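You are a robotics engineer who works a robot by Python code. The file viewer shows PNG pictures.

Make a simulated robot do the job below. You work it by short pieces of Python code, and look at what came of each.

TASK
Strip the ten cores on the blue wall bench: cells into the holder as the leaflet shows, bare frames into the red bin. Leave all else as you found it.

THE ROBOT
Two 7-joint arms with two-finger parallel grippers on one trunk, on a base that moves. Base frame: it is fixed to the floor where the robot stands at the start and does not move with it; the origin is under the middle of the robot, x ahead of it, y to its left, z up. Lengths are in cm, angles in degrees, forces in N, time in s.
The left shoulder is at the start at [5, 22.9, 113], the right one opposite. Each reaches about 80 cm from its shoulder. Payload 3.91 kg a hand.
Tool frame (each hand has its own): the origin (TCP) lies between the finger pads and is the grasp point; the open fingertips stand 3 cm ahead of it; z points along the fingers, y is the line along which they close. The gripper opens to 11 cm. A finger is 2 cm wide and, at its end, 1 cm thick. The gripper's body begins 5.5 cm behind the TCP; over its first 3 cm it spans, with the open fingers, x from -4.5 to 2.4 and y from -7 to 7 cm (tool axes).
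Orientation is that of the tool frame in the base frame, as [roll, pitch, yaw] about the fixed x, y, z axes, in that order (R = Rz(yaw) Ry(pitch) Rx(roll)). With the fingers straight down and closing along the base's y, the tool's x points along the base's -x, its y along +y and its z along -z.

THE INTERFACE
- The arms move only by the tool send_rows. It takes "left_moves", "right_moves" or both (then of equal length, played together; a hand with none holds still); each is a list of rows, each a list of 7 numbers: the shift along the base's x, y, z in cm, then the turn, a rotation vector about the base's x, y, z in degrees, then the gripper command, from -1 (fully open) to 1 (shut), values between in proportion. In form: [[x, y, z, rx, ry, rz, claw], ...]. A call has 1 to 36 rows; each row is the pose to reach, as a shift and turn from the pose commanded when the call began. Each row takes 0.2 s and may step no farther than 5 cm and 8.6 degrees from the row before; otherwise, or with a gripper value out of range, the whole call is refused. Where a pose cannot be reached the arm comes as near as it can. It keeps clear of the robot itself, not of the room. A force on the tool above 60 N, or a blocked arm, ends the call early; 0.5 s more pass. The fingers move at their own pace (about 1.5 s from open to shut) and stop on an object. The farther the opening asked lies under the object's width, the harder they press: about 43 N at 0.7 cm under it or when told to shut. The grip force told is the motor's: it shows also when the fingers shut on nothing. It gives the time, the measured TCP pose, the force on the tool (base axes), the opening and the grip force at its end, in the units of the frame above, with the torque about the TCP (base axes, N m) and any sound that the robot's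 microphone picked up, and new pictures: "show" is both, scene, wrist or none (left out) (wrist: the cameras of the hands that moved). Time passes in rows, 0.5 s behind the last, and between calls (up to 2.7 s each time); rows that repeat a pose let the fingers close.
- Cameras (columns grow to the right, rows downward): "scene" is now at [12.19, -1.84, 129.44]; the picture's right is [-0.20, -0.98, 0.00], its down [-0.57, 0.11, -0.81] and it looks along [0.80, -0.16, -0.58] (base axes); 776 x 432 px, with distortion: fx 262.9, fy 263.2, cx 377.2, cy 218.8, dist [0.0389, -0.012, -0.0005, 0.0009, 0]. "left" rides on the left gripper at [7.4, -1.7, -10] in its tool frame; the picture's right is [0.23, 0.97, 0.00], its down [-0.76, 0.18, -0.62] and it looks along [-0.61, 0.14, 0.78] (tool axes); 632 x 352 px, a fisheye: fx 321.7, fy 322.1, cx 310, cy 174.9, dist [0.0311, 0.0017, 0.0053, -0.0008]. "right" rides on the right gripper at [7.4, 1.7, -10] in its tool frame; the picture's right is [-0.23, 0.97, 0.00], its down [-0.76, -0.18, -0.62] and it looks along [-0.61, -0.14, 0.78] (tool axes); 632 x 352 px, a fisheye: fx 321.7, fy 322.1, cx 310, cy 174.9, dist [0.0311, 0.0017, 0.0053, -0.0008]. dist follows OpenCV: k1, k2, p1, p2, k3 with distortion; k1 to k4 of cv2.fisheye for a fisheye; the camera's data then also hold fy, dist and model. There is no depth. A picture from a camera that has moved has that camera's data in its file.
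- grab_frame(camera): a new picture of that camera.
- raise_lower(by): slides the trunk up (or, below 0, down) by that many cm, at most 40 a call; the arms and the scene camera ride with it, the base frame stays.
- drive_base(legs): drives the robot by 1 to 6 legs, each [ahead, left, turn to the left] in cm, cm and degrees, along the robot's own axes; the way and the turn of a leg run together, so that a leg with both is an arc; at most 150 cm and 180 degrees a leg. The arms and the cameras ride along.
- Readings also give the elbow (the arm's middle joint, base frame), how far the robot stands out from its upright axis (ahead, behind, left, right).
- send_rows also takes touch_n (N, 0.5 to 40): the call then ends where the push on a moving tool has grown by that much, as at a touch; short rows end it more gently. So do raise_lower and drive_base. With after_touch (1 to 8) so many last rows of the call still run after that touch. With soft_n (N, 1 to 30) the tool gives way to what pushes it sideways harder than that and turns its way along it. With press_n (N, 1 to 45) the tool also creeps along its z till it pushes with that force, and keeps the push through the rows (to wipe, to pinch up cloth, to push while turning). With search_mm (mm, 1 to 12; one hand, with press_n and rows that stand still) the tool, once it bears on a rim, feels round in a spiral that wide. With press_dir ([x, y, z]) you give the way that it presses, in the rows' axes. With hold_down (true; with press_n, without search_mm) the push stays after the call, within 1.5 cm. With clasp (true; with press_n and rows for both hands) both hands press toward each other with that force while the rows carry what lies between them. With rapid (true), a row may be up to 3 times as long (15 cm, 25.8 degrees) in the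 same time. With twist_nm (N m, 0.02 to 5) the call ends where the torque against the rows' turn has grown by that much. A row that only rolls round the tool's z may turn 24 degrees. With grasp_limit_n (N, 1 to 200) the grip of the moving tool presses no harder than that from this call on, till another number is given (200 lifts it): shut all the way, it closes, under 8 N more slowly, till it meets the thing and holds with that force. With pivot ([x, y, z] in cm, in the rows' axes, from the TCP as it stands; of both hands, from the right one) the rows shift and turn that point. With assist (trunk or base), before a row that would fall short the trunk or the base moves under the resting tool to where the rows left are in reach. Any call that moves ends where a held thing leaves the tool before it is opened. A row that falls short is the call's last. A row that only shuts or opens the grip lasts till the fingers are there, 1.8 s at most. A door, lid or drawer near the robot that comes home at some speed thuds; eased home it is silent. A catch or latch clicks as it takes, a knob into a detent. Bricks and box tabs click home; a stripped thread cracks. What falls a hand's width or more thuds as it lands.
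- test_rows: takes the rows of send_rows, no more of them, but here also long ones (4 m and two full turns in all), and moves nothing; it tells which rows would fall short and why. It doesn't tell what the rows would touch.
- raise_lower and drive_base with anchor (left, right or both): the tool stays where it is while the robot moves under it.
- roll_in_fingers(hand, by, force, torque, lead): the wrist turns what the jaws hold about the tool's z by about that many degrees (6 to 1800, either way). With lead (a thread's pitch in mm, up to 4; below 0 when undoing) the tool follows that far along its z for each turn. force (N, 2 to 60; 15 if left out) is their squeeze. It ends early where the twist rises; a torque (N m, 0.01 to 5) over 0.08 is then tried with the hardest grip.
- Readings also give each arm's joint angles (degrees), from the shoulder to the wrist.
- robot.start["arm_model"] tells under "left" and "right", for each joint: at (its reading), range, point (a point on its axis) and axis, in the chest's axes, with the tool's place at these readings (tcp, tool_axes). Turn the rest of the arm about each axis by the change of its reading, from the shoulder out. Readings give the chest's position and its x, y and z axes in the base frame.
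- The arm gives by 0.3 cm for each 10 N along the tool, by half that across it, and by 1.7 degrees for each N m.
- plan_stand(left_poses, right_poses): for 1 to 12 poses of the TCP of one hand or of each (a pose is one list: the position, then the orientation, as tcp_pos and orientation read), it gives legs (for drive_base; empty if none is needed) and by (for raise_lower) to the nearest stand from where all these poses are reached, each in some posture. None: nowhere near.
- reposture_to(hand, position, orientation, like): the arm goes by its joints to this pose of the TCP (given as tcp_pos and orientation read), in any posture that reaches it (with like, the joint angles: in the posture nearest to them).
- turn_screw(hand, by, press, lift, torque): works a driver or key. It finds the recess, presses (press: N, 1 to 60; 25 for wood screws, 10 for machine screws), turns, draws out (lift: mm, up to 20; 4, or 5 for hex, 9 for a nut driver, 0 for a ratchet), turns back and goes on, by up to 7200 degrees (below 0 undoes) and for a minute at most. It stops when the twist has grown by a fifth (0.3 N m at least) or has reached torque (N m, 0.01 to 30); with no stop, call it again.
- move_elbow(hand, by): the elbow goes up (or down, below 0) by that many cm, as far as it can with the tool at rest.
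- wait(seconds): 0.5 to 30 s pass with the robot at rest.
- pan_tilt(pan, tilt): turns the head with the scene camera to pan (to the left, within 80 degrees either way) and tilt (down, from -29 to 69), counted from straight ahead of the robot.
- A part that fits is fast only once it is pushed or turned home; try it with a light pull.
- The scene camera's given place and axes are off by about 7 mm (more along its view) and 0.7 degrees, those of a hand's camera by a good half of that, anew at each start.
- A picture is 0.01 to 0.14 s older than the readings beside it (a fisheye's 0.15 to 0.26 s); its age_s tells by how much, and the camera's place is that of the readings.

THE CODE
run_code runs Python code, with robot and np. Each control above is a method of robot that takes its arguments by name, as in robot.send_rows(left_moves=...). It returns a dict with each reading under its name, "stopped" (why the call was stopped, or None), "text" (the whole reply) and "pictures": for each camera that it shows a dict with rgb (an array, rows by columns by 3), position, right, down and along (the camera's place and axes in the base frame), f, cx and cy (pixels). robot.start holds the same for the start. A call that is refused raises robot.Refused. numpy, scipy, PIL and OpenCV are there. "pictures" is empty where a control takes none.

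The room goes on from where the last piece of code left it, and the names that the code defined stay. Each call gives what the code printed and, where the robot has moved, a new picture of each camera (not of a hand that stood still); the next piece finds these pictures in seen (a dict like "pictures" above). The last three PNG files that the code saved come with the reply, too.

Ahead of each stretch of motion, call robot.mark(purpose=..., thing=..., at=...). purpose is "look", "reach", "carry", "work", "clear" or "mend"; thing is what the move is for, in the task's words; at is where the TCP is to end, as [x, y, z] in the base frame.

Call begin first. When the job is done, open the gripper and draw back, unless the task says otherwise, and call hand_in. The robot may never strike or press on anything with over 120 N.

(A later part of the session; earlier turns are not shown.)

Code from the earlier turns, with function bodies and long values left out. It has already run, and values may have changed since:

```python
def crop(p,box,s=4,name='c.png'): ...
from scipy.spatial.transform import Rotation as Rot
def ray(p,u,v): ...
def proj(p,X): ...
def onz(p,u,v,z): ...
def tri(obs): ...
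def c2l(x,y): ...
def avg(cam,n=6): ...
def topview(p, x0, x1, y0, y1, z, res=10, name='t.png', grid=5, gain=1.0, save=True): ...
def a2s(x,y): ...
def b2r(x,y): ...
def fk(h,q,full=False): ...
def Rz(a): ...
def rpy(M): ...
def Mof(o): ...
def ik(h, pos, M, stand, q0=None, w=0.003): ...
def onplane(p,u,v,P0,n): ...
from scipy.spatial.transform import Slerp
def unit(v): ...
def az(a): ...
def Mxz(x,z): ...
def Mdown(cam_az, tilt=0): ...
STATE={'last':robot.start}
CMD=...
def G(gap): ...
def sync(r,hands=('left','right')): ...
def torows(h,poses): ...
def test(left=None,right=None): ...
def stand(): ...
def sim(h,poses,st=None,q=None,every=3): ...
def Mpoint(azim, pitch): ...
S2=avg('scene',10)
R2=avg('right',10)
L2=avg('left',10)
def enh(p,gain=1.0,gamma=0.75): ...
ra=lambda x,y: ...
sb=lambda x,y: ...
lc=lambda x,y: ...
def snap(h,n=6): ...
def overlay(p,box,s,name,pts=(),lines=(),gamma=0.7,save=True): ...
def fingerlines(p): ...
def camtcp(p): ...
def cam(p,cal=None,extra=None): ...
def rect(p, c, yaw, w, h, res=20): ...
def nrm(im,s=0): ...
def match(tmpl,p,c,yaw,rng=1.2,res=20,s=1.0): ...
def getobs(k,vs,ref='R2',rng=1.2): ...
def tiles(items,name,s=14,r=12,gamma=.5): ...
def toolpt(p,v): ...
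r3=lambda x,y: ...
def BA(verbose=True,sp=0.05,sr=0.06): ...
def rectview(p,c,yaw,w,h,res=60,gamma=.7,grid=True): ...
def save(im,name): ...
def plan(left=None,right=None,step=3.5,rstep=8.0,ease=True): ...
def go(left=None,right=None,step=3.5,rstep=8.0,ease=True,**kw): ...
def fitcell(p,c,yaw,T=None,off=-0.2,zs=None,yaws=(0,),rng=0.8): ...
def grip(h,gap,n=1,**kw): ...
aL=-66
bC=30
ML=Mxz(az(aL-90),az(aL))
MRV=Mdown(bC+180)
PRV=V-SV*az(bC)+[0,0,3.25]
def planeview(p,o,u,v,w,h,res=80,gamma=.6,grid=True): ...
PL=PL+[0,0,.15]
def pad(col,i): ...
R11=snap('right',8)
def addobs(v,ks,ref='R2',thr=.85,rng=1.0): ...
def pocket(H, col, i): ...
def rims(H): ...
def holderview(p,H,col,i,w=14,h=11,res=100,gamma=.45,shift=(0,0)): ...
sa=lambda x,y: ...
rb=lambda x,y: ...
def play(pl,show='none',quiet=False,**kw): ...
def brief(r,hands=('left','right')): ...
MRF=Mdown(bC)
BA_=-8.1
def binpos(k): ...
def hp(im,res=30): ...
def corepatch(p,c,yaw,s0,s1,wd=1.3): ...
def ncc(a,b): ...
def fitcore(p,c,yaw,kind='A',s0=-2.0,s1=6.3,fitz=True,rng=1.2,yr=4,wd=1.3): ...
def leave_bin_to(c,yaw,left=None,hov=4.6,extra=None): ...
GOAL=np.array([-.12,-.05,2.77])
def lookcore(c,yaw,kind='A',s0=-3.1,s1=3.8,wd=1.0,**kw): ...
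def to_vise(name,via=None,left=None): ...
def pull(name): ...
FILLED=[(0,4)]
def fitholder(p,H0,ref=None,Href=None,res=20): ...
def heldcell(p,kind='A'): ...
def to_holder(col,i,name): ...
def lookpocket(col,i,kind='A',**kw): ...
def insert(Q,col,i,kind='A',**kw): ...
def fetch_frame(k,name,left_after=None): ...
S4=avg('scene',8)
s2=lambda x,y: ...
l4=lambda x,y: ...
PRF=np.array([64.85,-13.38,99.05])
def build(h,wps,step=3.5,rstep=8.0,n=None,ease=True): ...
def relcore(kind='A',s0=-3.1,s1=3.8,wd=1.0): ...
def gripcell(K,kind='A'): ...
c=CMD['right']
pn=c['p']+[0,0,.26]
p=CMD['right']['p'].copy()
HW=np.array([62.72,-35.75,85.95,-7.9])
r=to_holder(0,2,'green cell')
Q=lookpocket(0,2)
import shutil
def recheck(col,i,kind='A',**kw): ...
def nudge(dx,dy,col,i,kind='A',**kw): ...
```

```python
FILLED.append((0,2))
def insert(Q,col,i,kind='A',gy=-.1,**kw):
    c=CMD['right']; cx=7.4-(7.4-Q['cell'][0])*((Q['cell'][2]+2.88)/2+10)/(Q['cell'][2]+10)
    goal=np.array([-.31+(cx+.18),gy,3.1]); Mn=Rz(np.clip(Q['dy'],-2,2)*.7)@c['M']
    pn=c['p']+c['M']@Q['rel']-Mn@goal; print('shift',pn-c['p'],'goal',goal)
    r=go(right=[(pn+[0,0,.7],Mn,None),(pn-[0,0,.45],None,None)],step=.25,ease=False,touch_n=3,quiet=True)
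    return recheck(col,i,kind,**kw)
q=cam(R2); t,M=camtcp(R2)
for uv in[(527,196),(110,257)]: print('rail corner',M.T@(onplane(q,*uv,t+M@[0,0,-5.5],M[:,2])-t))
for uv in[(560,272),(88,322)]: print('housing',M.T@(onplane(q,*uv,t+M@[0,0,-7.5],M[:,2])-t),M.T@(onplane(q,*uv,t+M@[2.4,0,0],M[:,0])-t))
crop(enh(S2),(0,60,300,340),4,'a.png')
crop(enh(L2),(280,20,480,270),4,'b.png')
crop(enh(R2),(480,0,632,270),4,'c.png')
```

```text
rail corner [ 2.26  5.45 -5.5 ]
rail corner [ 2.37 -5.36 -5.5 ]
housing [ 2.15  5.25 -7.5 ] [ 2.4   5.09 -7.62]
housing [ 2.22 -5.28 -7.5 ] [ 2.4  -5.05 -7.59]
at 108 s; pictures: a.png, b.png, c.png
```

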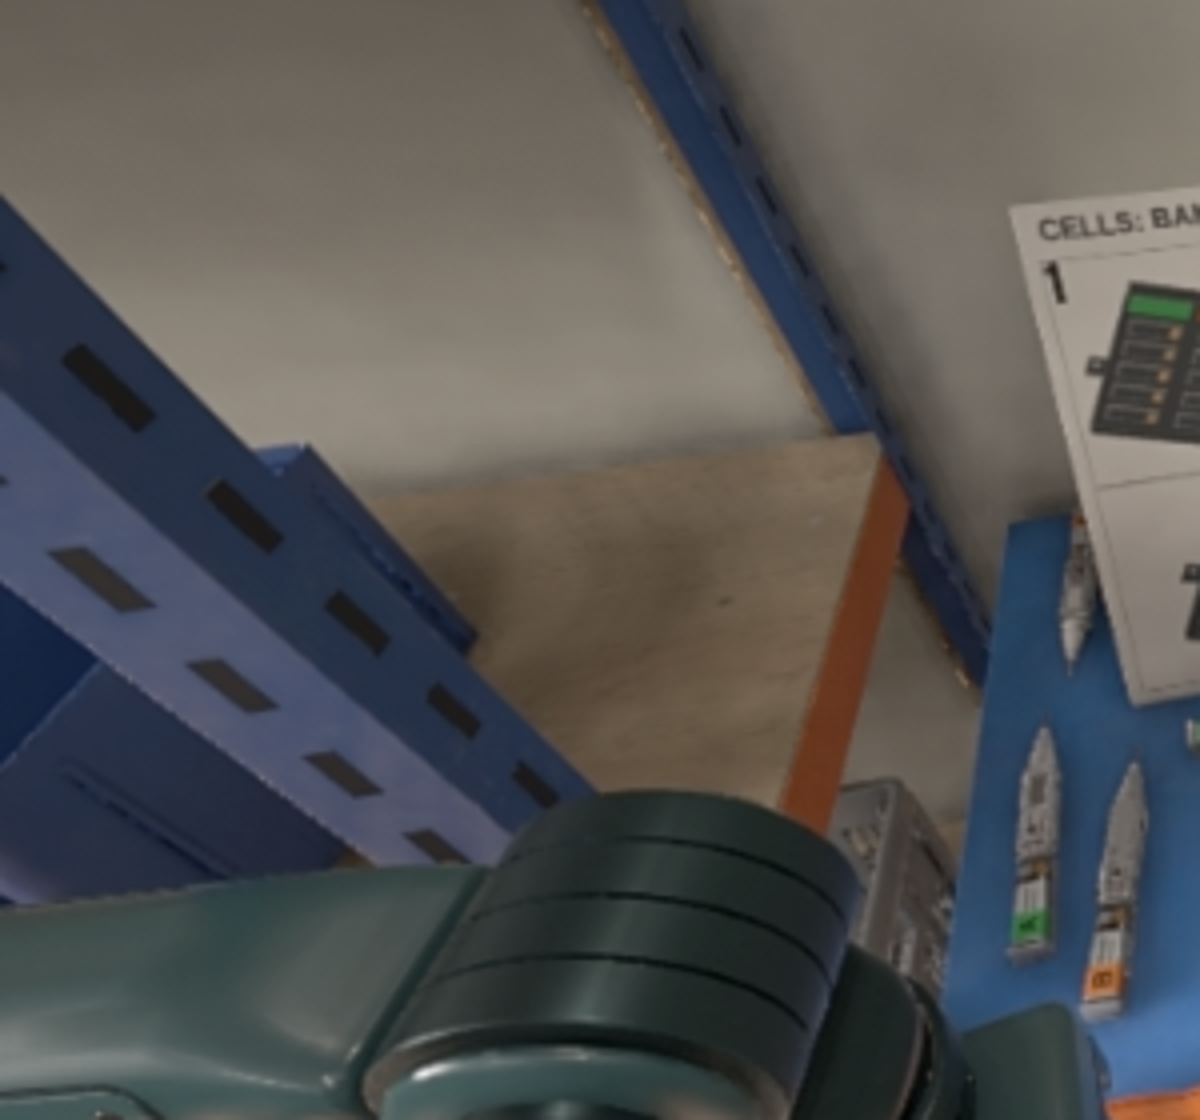

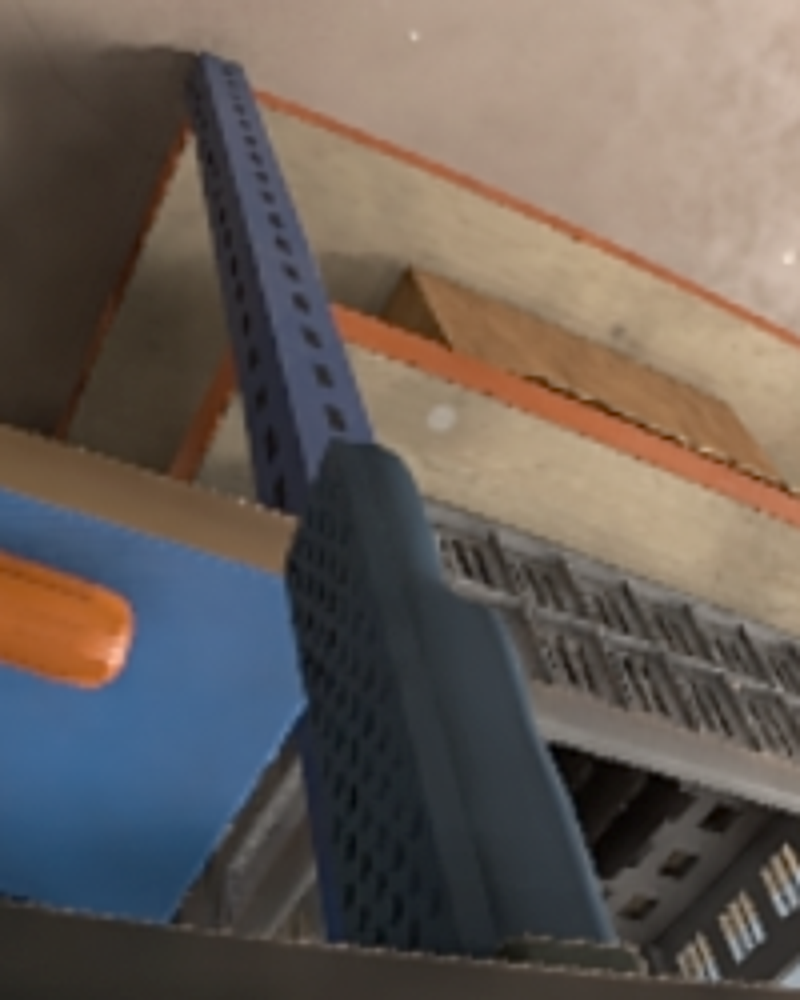

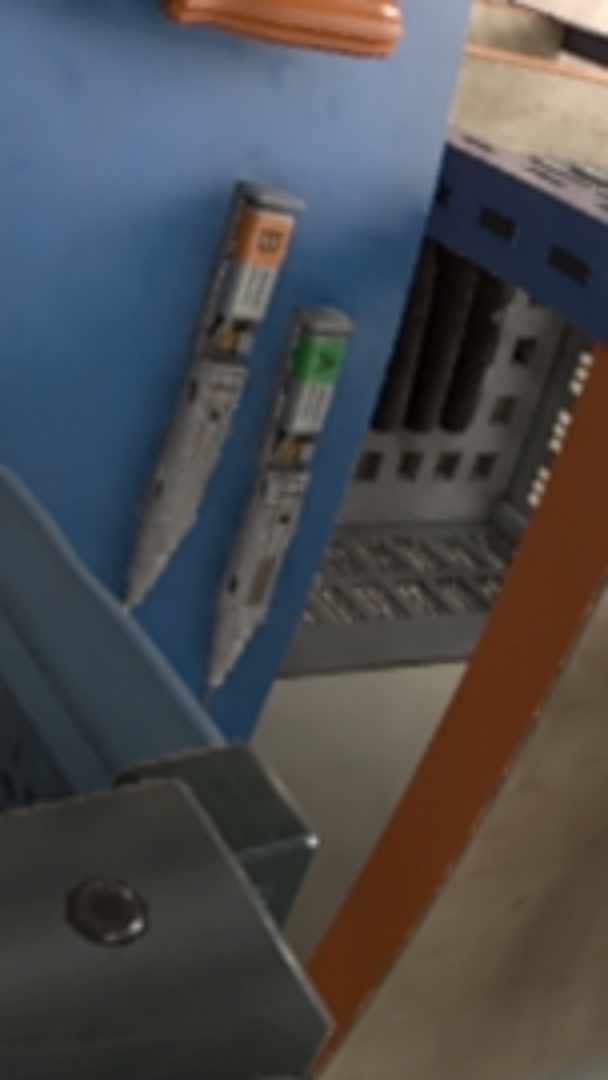

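```python
def vline(obs):
    A=[];b=[]
    for p,u,v in obs:
        d=ray(p,u,v)[:2]; n=unit([-d[1],d[0]]); A.append(n); b.append(n@np.array(p['position'])[:2])
    x=np.linalg.lstsq(np.array(A),np.array(b),rcond=None)[0]; return x,np.array(A)@x-b
sa=lambda x,y:(cam(S2),x/4-.5,60+y/4-.5); lb=lambda x,y:(cam(L2),280+x/4-.5,20+y/4-.5); rc=lambda x,y:(cam(R2),480+x/4-.5,y/4-.5)
print('front right',vline([sa(0,390),sa(515,835),lb(300,480),rc(450,143),rc(600,225)]))
print('rear right',vline([sa(0,197),sa(595,790),lb(258,490),rc(428,238),rc(600,338)]))
for z in(91,92,93): print(z,[onz(*a,z)[:2] for a in(sa(882,445),sa(780,805),rc(600,585),rc(330,1030))])
print('blue bin',onz(*sa(475,645),92.3),onz(*sa(345,855),92.3),'rear post',onz(*sa(835,432),92.3),onz(*sa(875,432),92.3))
print('bench',onz(*sa(1008,525),84.95),onz(*sa(945,1010),84.95),onz(*sa(1075,515),84.95))
r=fetch_frame(2,'third core')
```

```text
front right (array([70.04, 14.39]), array([-0.21, -0.02,  0.2 , -0.05,  0.1 ]))
rear right (array([73.82, 14.14]), array([-0.08,  0.06,  0.02,  0.12, -0.11]))
91 [array([118.01,  10.25]), array([84.29, 14.75]), array([84.05, 17.77]), array([110.13,  12.81])]
92 [array([116.22,   9.85]), array([83.26, 14.24]), array([83.09, 16.3 ]), array([108.28,  11.51])]
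93 [array([114.43,   9.44]), array([82.23, 13.74]), array([82.12, 14.84]), array([106.43,  10.22])]
blue bin [102.5  30.9  92.3] [87.8  32.85 92.3 ] rear post [118.8   12.86  92.3 ] [117.69  10.2   92.3 ]
bench [113.33   3.79  84.95] [73.11  9.29 84.95] [112.63  -1.07  84.95]
t112.4 right [64.63, -13.38, 99.03] [179.8, 0.0, 29.9] F [0.0, -1.1, 0.2] gap 1.94 gf 20.0 q [77, 33, -80, 118, -98, 98, 54] el [59, -43, 115]
STOP: stopped in row 4 (right hand): the force on the tool changed by as much as was asked; the commanded pose now l
t118.7 right [65.94, -61.97, 88.43] [179.8, -0.1, -8.0] F [0.3, -0.2, -0.3] gap 1.94 gf 19.2 q [58, 83, -78, 79, -90, 70, 4] el [38, -58, 118]
at 119 s; pictures: scene, right, left
```

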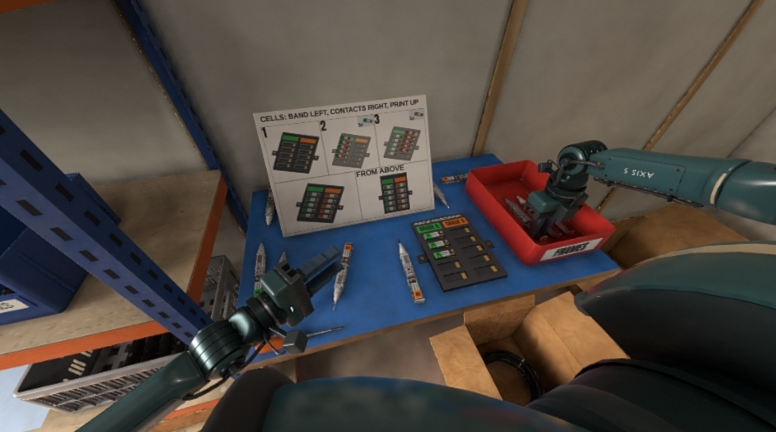

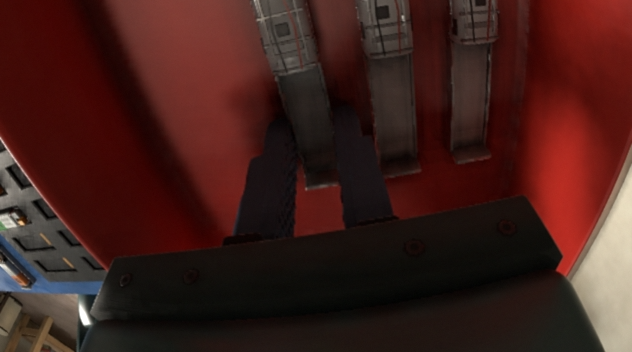

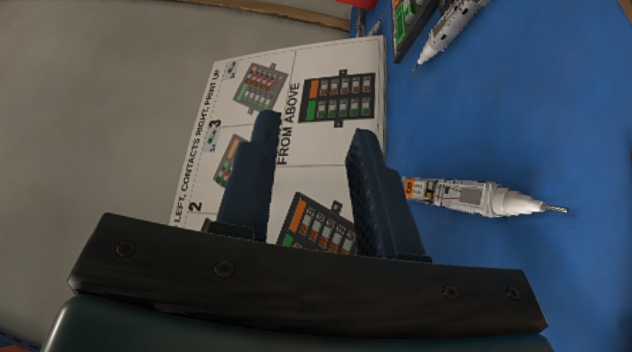

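```python
def both(left,right,at='start',step=3.5,rstep=8.4,ease=True,lstep=2.5):
    pr=build('right',right,step,rstep,None,ease); pl=build('left',left,lstep,rstep,None,True); n=max(len(pr),len(pl))
    pr=pr+[pr[-1]]*(n-len(pr)); c=CMD['left']
    pl=pl+[pl[-1]]*(n-len(pl)) if at=='start' else [(c['p'].copy(),c['M'].copy(),c['g'])]*(n-len(pl))+pl
    return {'left':pl,'right':pr}
def testpl(pl):
    n=len(next(iter(pl.values()))); k=int(np.ceil(n/36))
    print(robot.test_rows(**{h+'_moves':torows(h,v[::-1][::k][::-1]) for h,v in pl.items()})['text'])
LPARK=PL+[-10.5,1.5,-2]
c2=np.array([76.75,4.65,86.1]); y2=-7.5
robot.mark(purpose='reach',thing='green cell of the fourth core',at=[c2[0],c2[1],88.85])
def bin_to_left_core(c,y):
    p=CMD['right']['p'].copy(); tgt=np.r_[c[:2],90.7]
    w=[(np.r_[p[:2],97.],None,None),([70,-38,99],Mdown(82),G(2.8)),([c[0]-.5,-12,98],Mdown(y+180),None),(tgt+[0,-1,3.5],None,None),(tgt,None,None)]
    return both([(LPARK,None,None)],w)
pl=bin_to_left_core(c2,y2); sim('left',pl['left'][:9],every=4); sim('right',pl['right'],every=5); testpl(pl)
```

```text
0 [67.44 -9.58 96.46] [  28.   35.  -66.  112. -152.    1.  -79.] err 0.00 elbow [46.43 34.73 97.57]
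4 [59.51 -8.45 94.95] [  10.   38.  -61.  122. -159.    2.  -85.] err 0.00 elbow [38.85 36.05 95.52]
8 [57.93 -8.22 94.65] [   7.   39.  -60.  124. -160.    2.  -86.] err 0.00 elbow [37.32 36.3  95.39]
0 [ 66.01 -61.92  90.14] [ 60.  84. -77.  81. -90.  73.   4.] err 0.00 elbow [ 37.57 -58.08 118.1 ]
5 [ 67.1  -55.4   97.55] [ 67.  85. -72.  95. -92.  85.  -7.] err 0.00 elbow [ 37.27 -58.18 119.12]
10 [ 68.91 -44.51  98.46] [ 69.  76. -72. 106. -95.  90. -29.] err 0.00 elbow [ 41.64 -57.14 117.72]
15 [ 71.14 -33.26  98.82] [ 73.  60. -73. 109. -98.  94. -52.] err 0.00 elbow [ 49.07 -53.59 115.91]
20 [ 73.97 -21.47  98.36] [  76.   40.  -77.  102. -100.   96.  -80.] err 0.00 elbow [ 57.04 -46.18 114.82]
25 [76.35 -8.74 97.21] [  78.   18.  -82.   86. -102.   94. -107.] err 0.00 elbow [ 62.38 -35.31 114.58]
30 [76.75  4.42 91.51] [  75.   -7.  -86.   59. -106.   87. -107.] err 0.00 elbow [ 62.42 -21.94 112.52]
33 [76.75  4.65 90.7 ] [  74.   -8.  -86.   58. -106.   86. -108.] err 0.00 elbow [ 62.26 -21.58 112.16]
right hand would fall short: row 25, 26, 27, 28, 29, 30, 31, 32, 33, 34 (row 25: joint 3, 7 at its end (1 is at the shoulder); short by 0.4 cm and 61.0 degrees; another posture of the arm reaches the last pose; with assist the robot looks for a place from which the rows are in reach)
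at 119 s; pictures: scene
```

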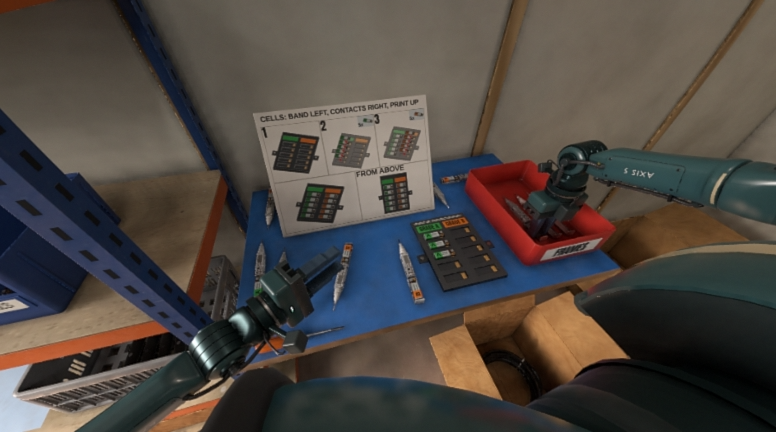

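```python
def torows(h,poses):
    c=CMD[h]; out=[]; prev=np.zeros(3)
    for p,M,g in poses:
        rv=np.degrees(Rot.from_matrix(M@c['M'].T).as_rotvec()); a=np.linalg.norm(rv)
        if a>90:
            alt=rv*(1-360/a)
            if np.linalg.norm(alt-prev)<np.linalg.norm(rv-prev): rv=alt
        prev=rv; out.append([*map(float,p-c['p']),*map(float,rv),float(np.clip(g,-1,1))])
    return out
n=len(pl['right']); tx=robot.test_rows(**{h+'_moves':torows(h,v) for h,v in pl.items()})['text']; print(n,tx)
assert 'every row' in tx
grip('right',2.7,1,quiet=True)
pl=bin_to_left_core(c2,y2); r=play(pl)
K=lookcore(c2,y2)
```

```text
34 every row is in reach
t126.3 left [57.91, -7.87, 94.7] [-89.9, 0.0, -155.8] F [0.9, 0.1, -0.2] gap 3.36 gf 0.0 q [6, 39, -59, 124, -142, 3, -104] el [37, 36, 95]
t126.3 right [76.7, 4.83, 90.72] [179.8, -0.3, 172.5] F [-0.5, -0.1, 0.5] gap 2.75 gf 0.1 q [74, -7, -86, 58, -106, 86, -108] el [62, -22, 112]
core [76.73  4.77 85.95] yaw -7.71 score 0.91 tool [-0.05  0.1   4.83] dyaw -0.02 cmd [76.74  4.69 90.7 ]
at 126 s; pictures: scene, right, left, a.png
```

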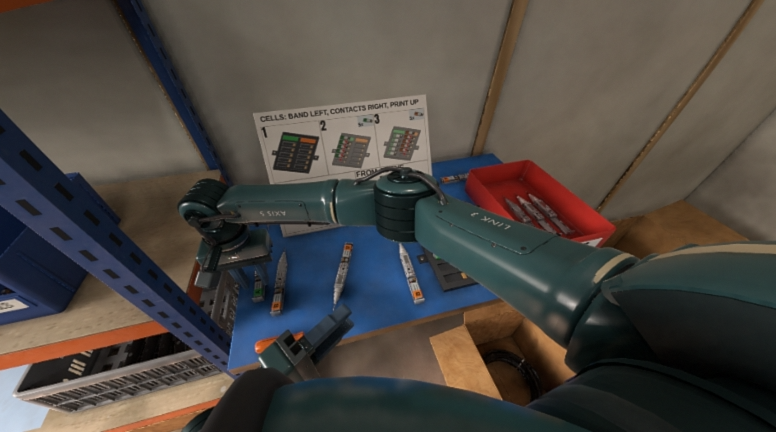

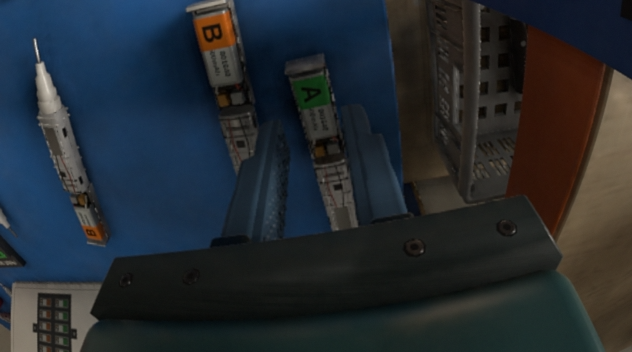

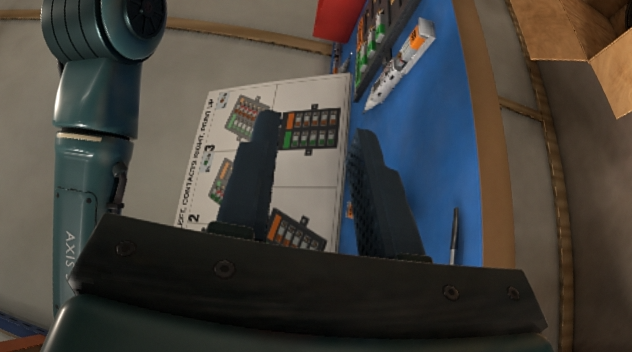

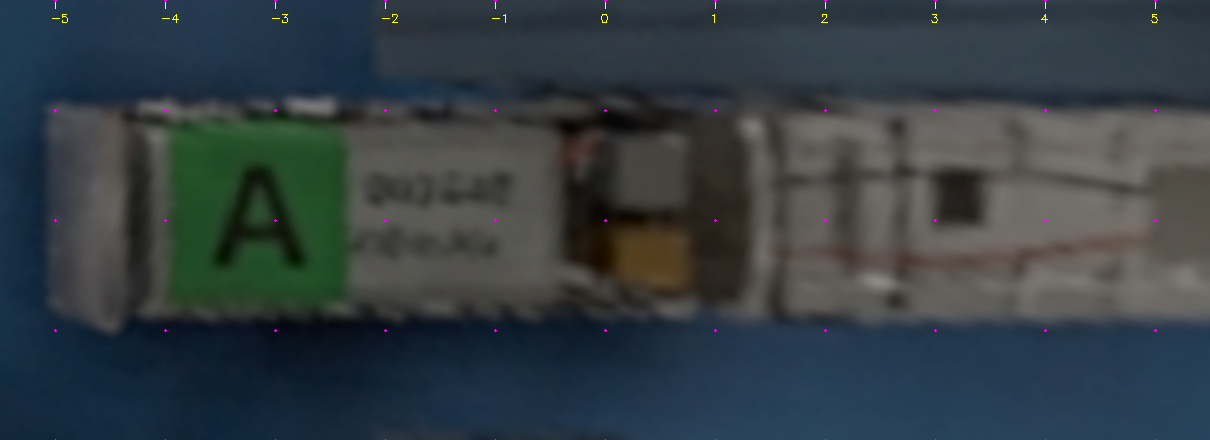

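```python
def to_vise_left_returns(name,via):
    robot.mark(purpose='carry',thing=name+', to the left hand',at=PRV.tolist())
    p=CMD['right']['p'].copy()
    pr=build('right',[(p+[0,0,3],None,None)]+via+[(PRV,MRV,None)],3.5,8.,None,False)
    pl=build('left',[(PL-4.8*az(aL),ML,None),(PL,None,None)],3.,8.,None,False); c=CMD['left']
    pl=[(c['p'].copy(),c['M'].copy(),c['g'])]*(len(pr)-2)+pl; pr=pr+[pr[-1]]*(len(pl)-len(pr))
    P_={'left':pl,'right':pr}; testpl(P_)
    return play(P_)
K['dy']+=.3
ok=gripcell(K); assert ok
p=CMD['right']['p'].copy()
r=to_vise_left_returns('fourth core',[(p+[-2,-7,9.5],None,None)])
L6=snap('left',4)
```

```text
before closing [-0.07  0.11  2.91] 0.92
t128.5 right [76.59, 5.07, 88.63] [179.9, 0.0, 172.8] F [1.2, -0.6, 0.4] gap 1.56 gf 18.3 q [72, -8, -88, 56, -107, 84, -109] el [62, -21, 111]
gripped (array([-0.22, -0.04,  2.65]), np.float64(0.8606011867523193))
every row is in reach
t131.8 left [68.44, -9.58, 96.64] [-89.9, 0.0, -155.9] F [0.1, 0.2, -0.4] gap 3.36 gf 0.0 q [30, 35, -68, 111, -133, 0, -96] el [47, 35, 98]
t131.8 right [65.07, -13.22, 99.83] [179.7, -0.3, -150.0] F [-1.0, 0.7, 0.8] gap 1.56 gf 18.3 q [78, 33, -80, 117, -97, 97, -127] el [59, -43, 115]
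at 132 s; pictures: scene, right, left
```

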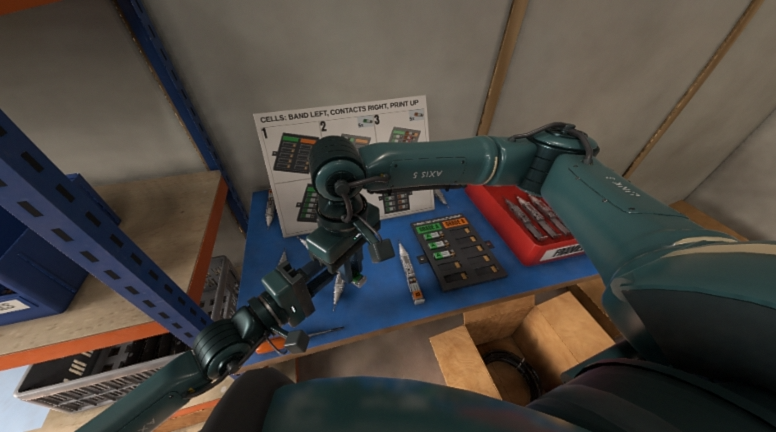

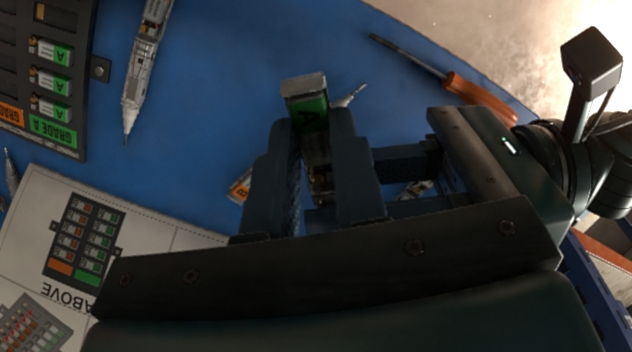

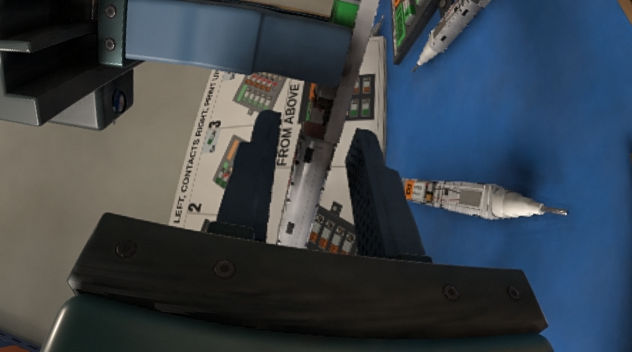

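```python
r=pull('green cell'); assert 'pop' in r['text'] and 1.45<r['right_finger_gap']<1.65
r=to_holder(0,1,'green cell')
Q=lookpocket(0,1); shutil.copy('a.png','b.png')
assert np.abs(Q['rel'][:2]-[-.3,0]).max()<.7 and abs(Q['rel'][2]-4.4)<.5
rel=insert(Q,0,1)
```

```text
t132.5 left [68.38, -9.79, 96.63] [-89.8, -0.2, -156.0] F [0.1, -0.1, 2.7] gap 1.41 gf 43.2 q [30, 35, -67, 111, -133, 0, -96] el [47, 35, 98]
t134.7 right [64.88, -13.41, 102.41] [179.7, -0.3, -149.9] F [-0.3, 0.5, -0.8] gap 1.56 gf 19.1 q [81, 33, -78, 118, -94, 99, -126] el [59, -42, 117]
  >> heard: pop
t138.8 right [65.71, -35.87, 90.21] [179.9, -0.1, 82.1] F [0.2, 0.5, 0.8] gap 1.56 gf 18.6 q [60, 70, -76, 116, -106, 81, -36] el [44, -56, 115]
holder [ 62.6  -35.87  85.87  -7.99] score 0.69 pocket in tool [-0.29 -0.27  4.38] dyaw -0.20 cell [-0.27 -0.06  2.73] 0.93 cmd [ 65.76 -35.89  90.36]
shift [-0.14  0.17 -1.28] goal [-0.45 -0.1   3.1 ]
STOP: stopped in row 9 (right hand): the force on the tool changed by as much as was asked; the commanded pose now l
t141.1 right [65.63, -35.76, 89.25] [179.8, -0.2, 82.1] F [0.2, -0.5, 0.7] gap 1.56 gf 18.2 q [58, 69, -77, 116, -107, 80, -36] el [44, -56, 114]
pocket in tool [-0.45  0.06  3.19] score 0.61 cell (array([-0.27, -0.06,  2.73]), np.float64(0.9362541437149048))
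at 141 s; pictures: scene, right, left, b.png, a.png
```

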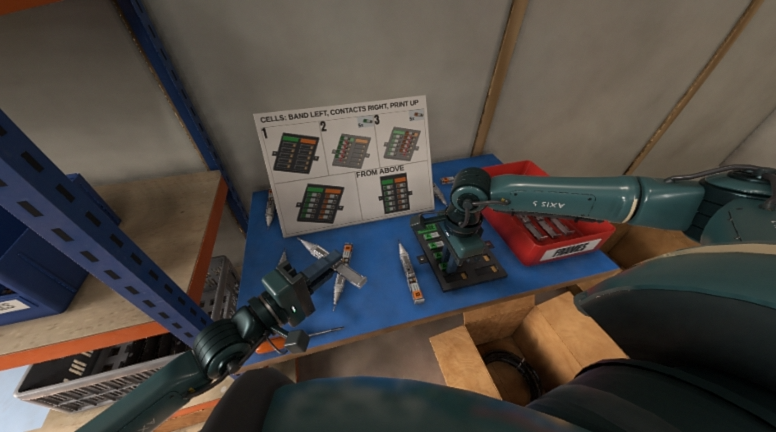

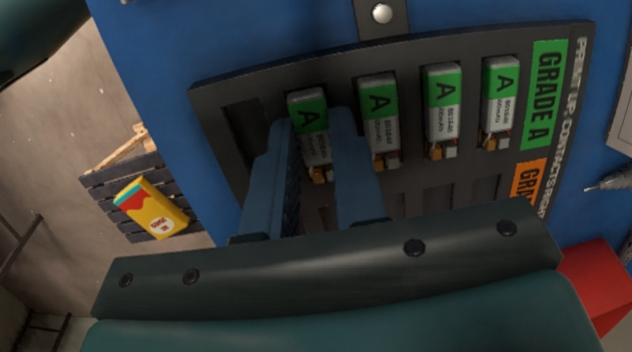

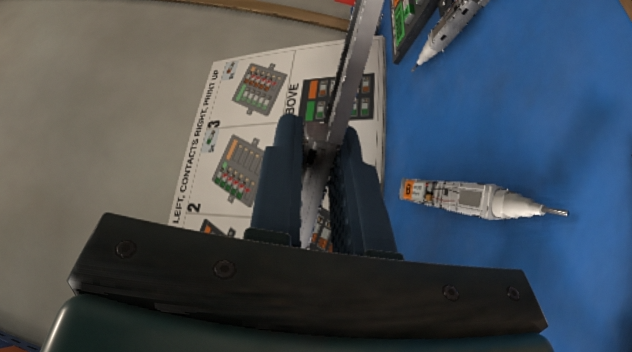

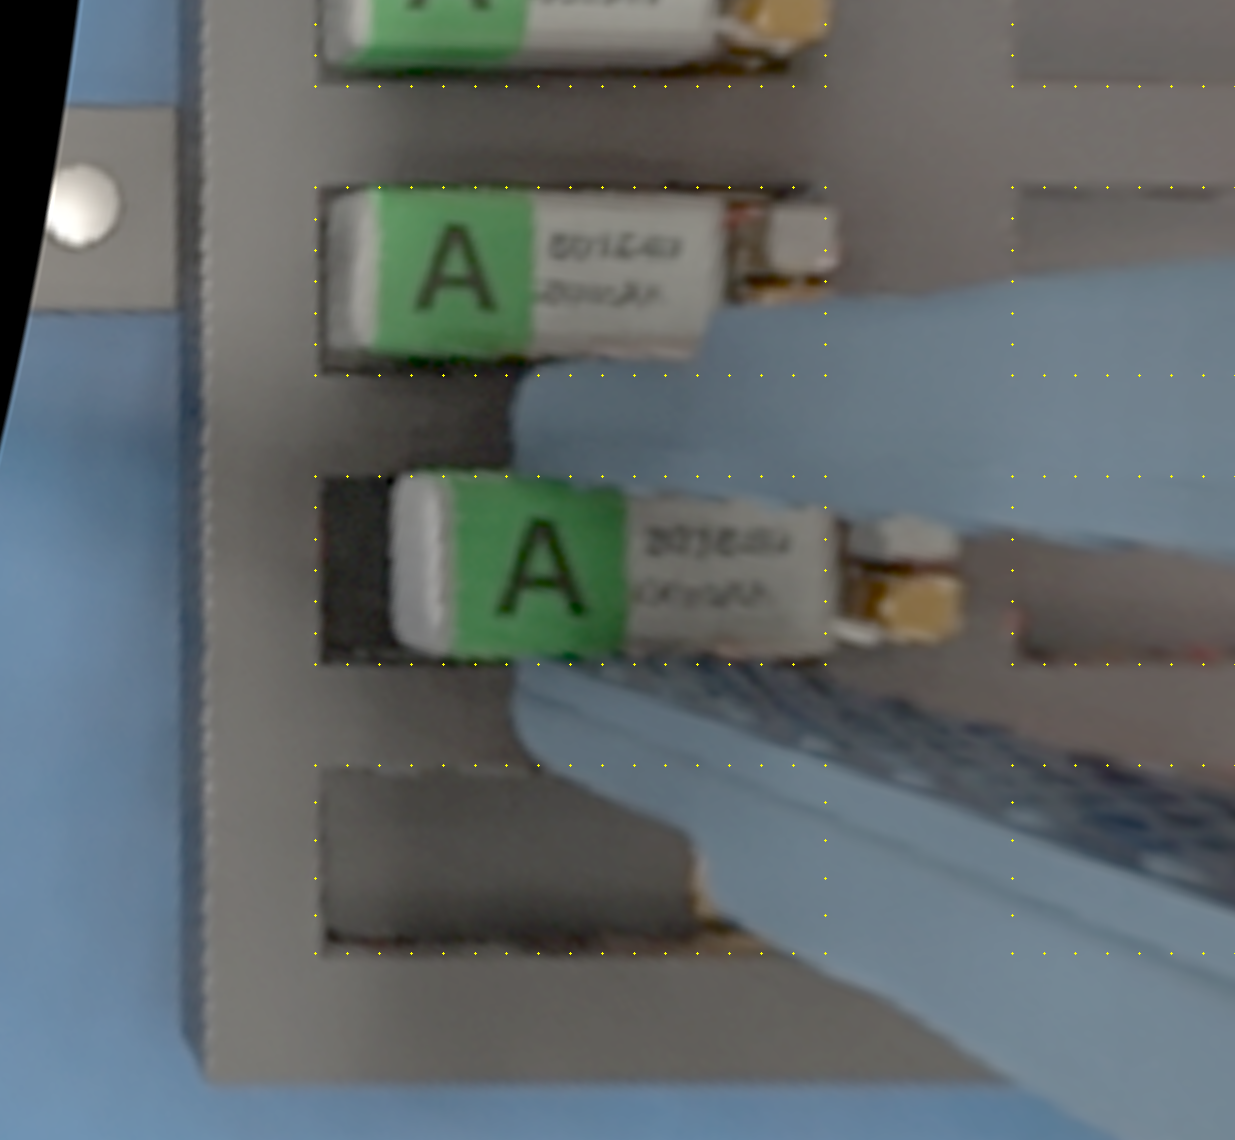

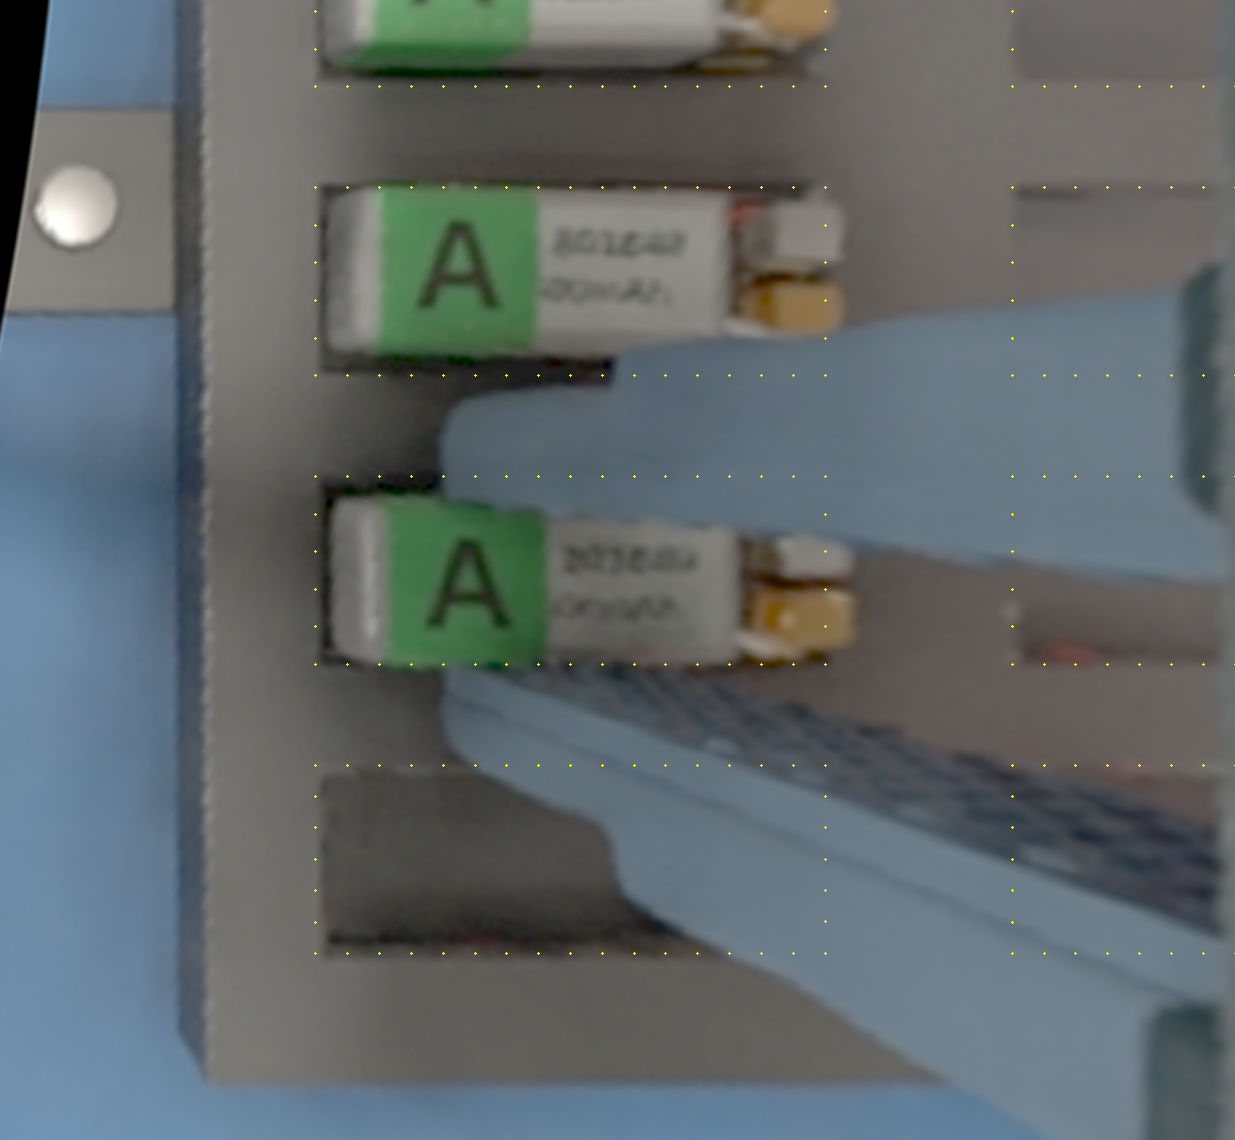

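```python
def release_check(col,i,kind='A',**kw):
    robot.mark(purpose='clear',thing='cell in the holder',at=(CMD['right']['p']+[0,0,2]).tolist())
    grip('right',2.15,1,quiet=True)
    p=snap('right',8); t,M=camtcp(p); Hf,sc=fitholder(p,HW,**kw)
    for c,j in [(col,i)]+[f for f in FILLED if f[0]==col and f[1]==i+1]:
        cc,y,s=fitcore(p,pocket(Hf,c,j)+az(Hf[3]+90)*.2+[0,0,.3],Hf[3]-90,kind,s0=-2.0,s1=2.7,wd=.9,yr=2,rng=.5)
        print((c,j),'cell over holder',Rz(-(Hf[3]-90))@(cc-pocket(Hf,c,j)),'yaw %.1f'%(y-Hf[3]+90),round(s,2))
    save(holderview(p,Hf,col,i,13,12,95,shift=(0.5,0)),'a.png'); return p,Hf
pp,Hf=release_check(0,1)
```

```text
(0, 1) cell over holder [-0.24 -0.1   0.42] yaw -0.1 0.95
(0, 2) cell over holder [-0.21  0.07  0.35] yaw -2.3 0.85
at 142 s; pictures: scene, right, a.png
```

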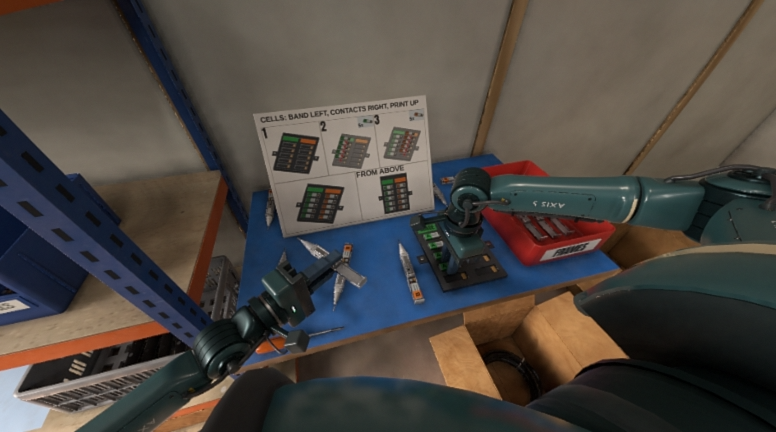

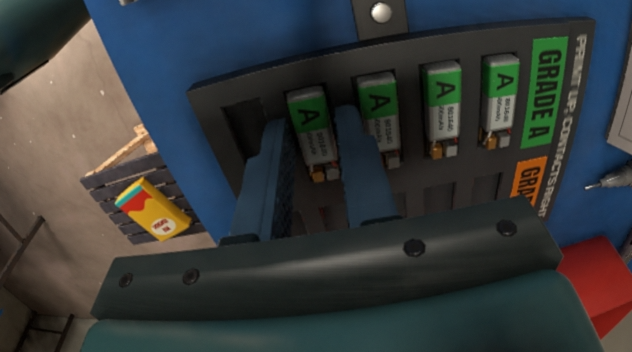

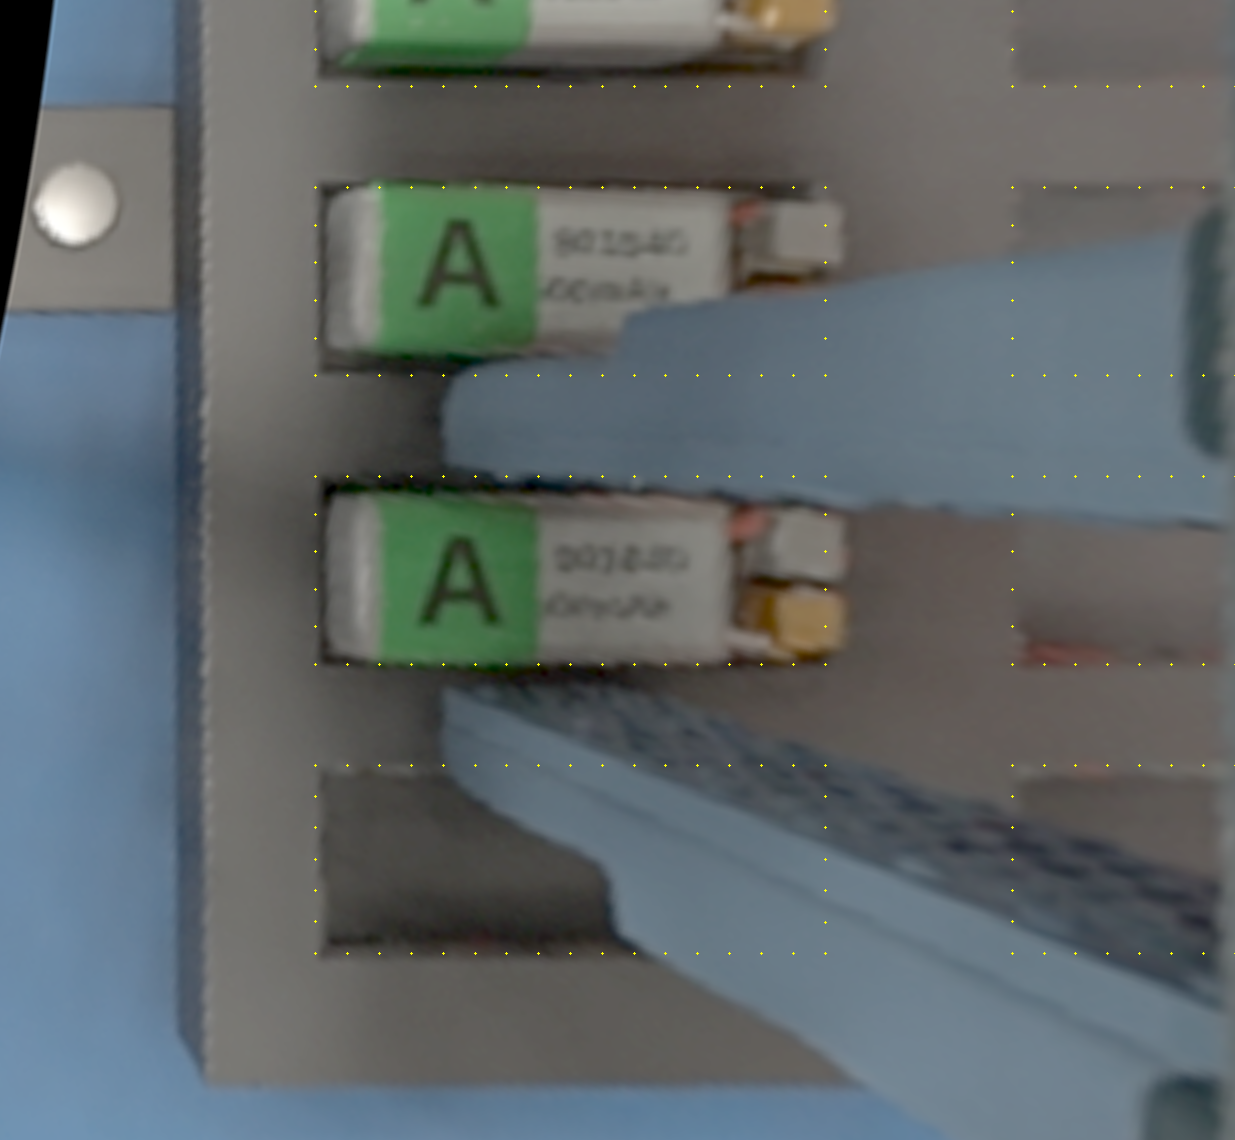

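```python
FILLED.append((0,1)); RH2=(cam(pp),Hf.copy())
def fetch_frame(k,name,left_after=None,prf=None):
    p=CMD['right']['p'].copy(); PRF_=PRF if prf is None else prf
    if STATE['last']['right_finger_gap']<2: grip('right',2.15,1,quiet=True)
    robot.mark(purpose='reach',thing='bare frame of the '+name,at=PRF_.tolist())
    w=[(p+[0,0,1.6],None,None),(p+[-1,5,9],Mdown(68),G(3.3)),(PRF_+[0,-4,4.2],Mdown(bC+6),None),(PRF_+[0,0,2.8],MRF,None),(PRF_,None,None)]
    go(right=w,ease=False,quiet=True)
    r=grip('right',0,1,grasp_limit_n=22)
    assert 1.8<r['right_finger_gap']<2.1
    b=binpos(k); robot.mark(purpose='carry',thing='bare frame into the red bin',at=b.tolist())
    grip('left',3.4,1,quiet=True)
    p=CMD['right']['p'].copy()
    w=[(p+az(aL)*4.5,None,None),(np.r_[b[:2],98.5]+[0,4,0],Mdown(BA_),None),(np.r_[b[:2],95.5],None,None),(b+[0,0,.9],None,None)]
    go(right=w,left=left_after,ease=False,quiet=True)
    p=CMD['right']['p'].copy()
    return go(right=[(p-[0,0,1.5],None,None)],step=.4,ease=False,touch_n=3)
r=fetch_frame(3,'fourth core')
topview(cam(enh(R2)),78,108,-70,-38,85.7,22,'t1.png',grid=2,save=False)
ims=[topview(cam(enh(p)),80,108,-64,-40,85.7,20,grid=2,save=False) for p in(R2,S4,R11)]
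save(np.hstack(ims),'a.png')
crop(enh(R11,1,.55),(440,60,632,300),5,'b.png')
```

```text
t145.2 right [64.77, -13.23, 98.68] [179.7, 0.0, 30.1] F [-0.5, 0.4, 0.3] gap 1.93 gf 20.2 q [78, 33, -82, 118, -98, 96, 53] el [59, -43, 115]
STOP: stopped in row 5 (right hand): the force on the tool changed by as much as was asked; the commanded pose now l
t151.1 right [66.69, -58.12, 88.35] [179.5, -0.1, -8.0] F [0.7, 0.3, 1.1] gap 1.93 gf 19.7 q [60, 82, -80, 86, -93, 70, 12] el [38, -58, 118]
at 151 s; pictures: scene, right, left, a.png, b.png
```

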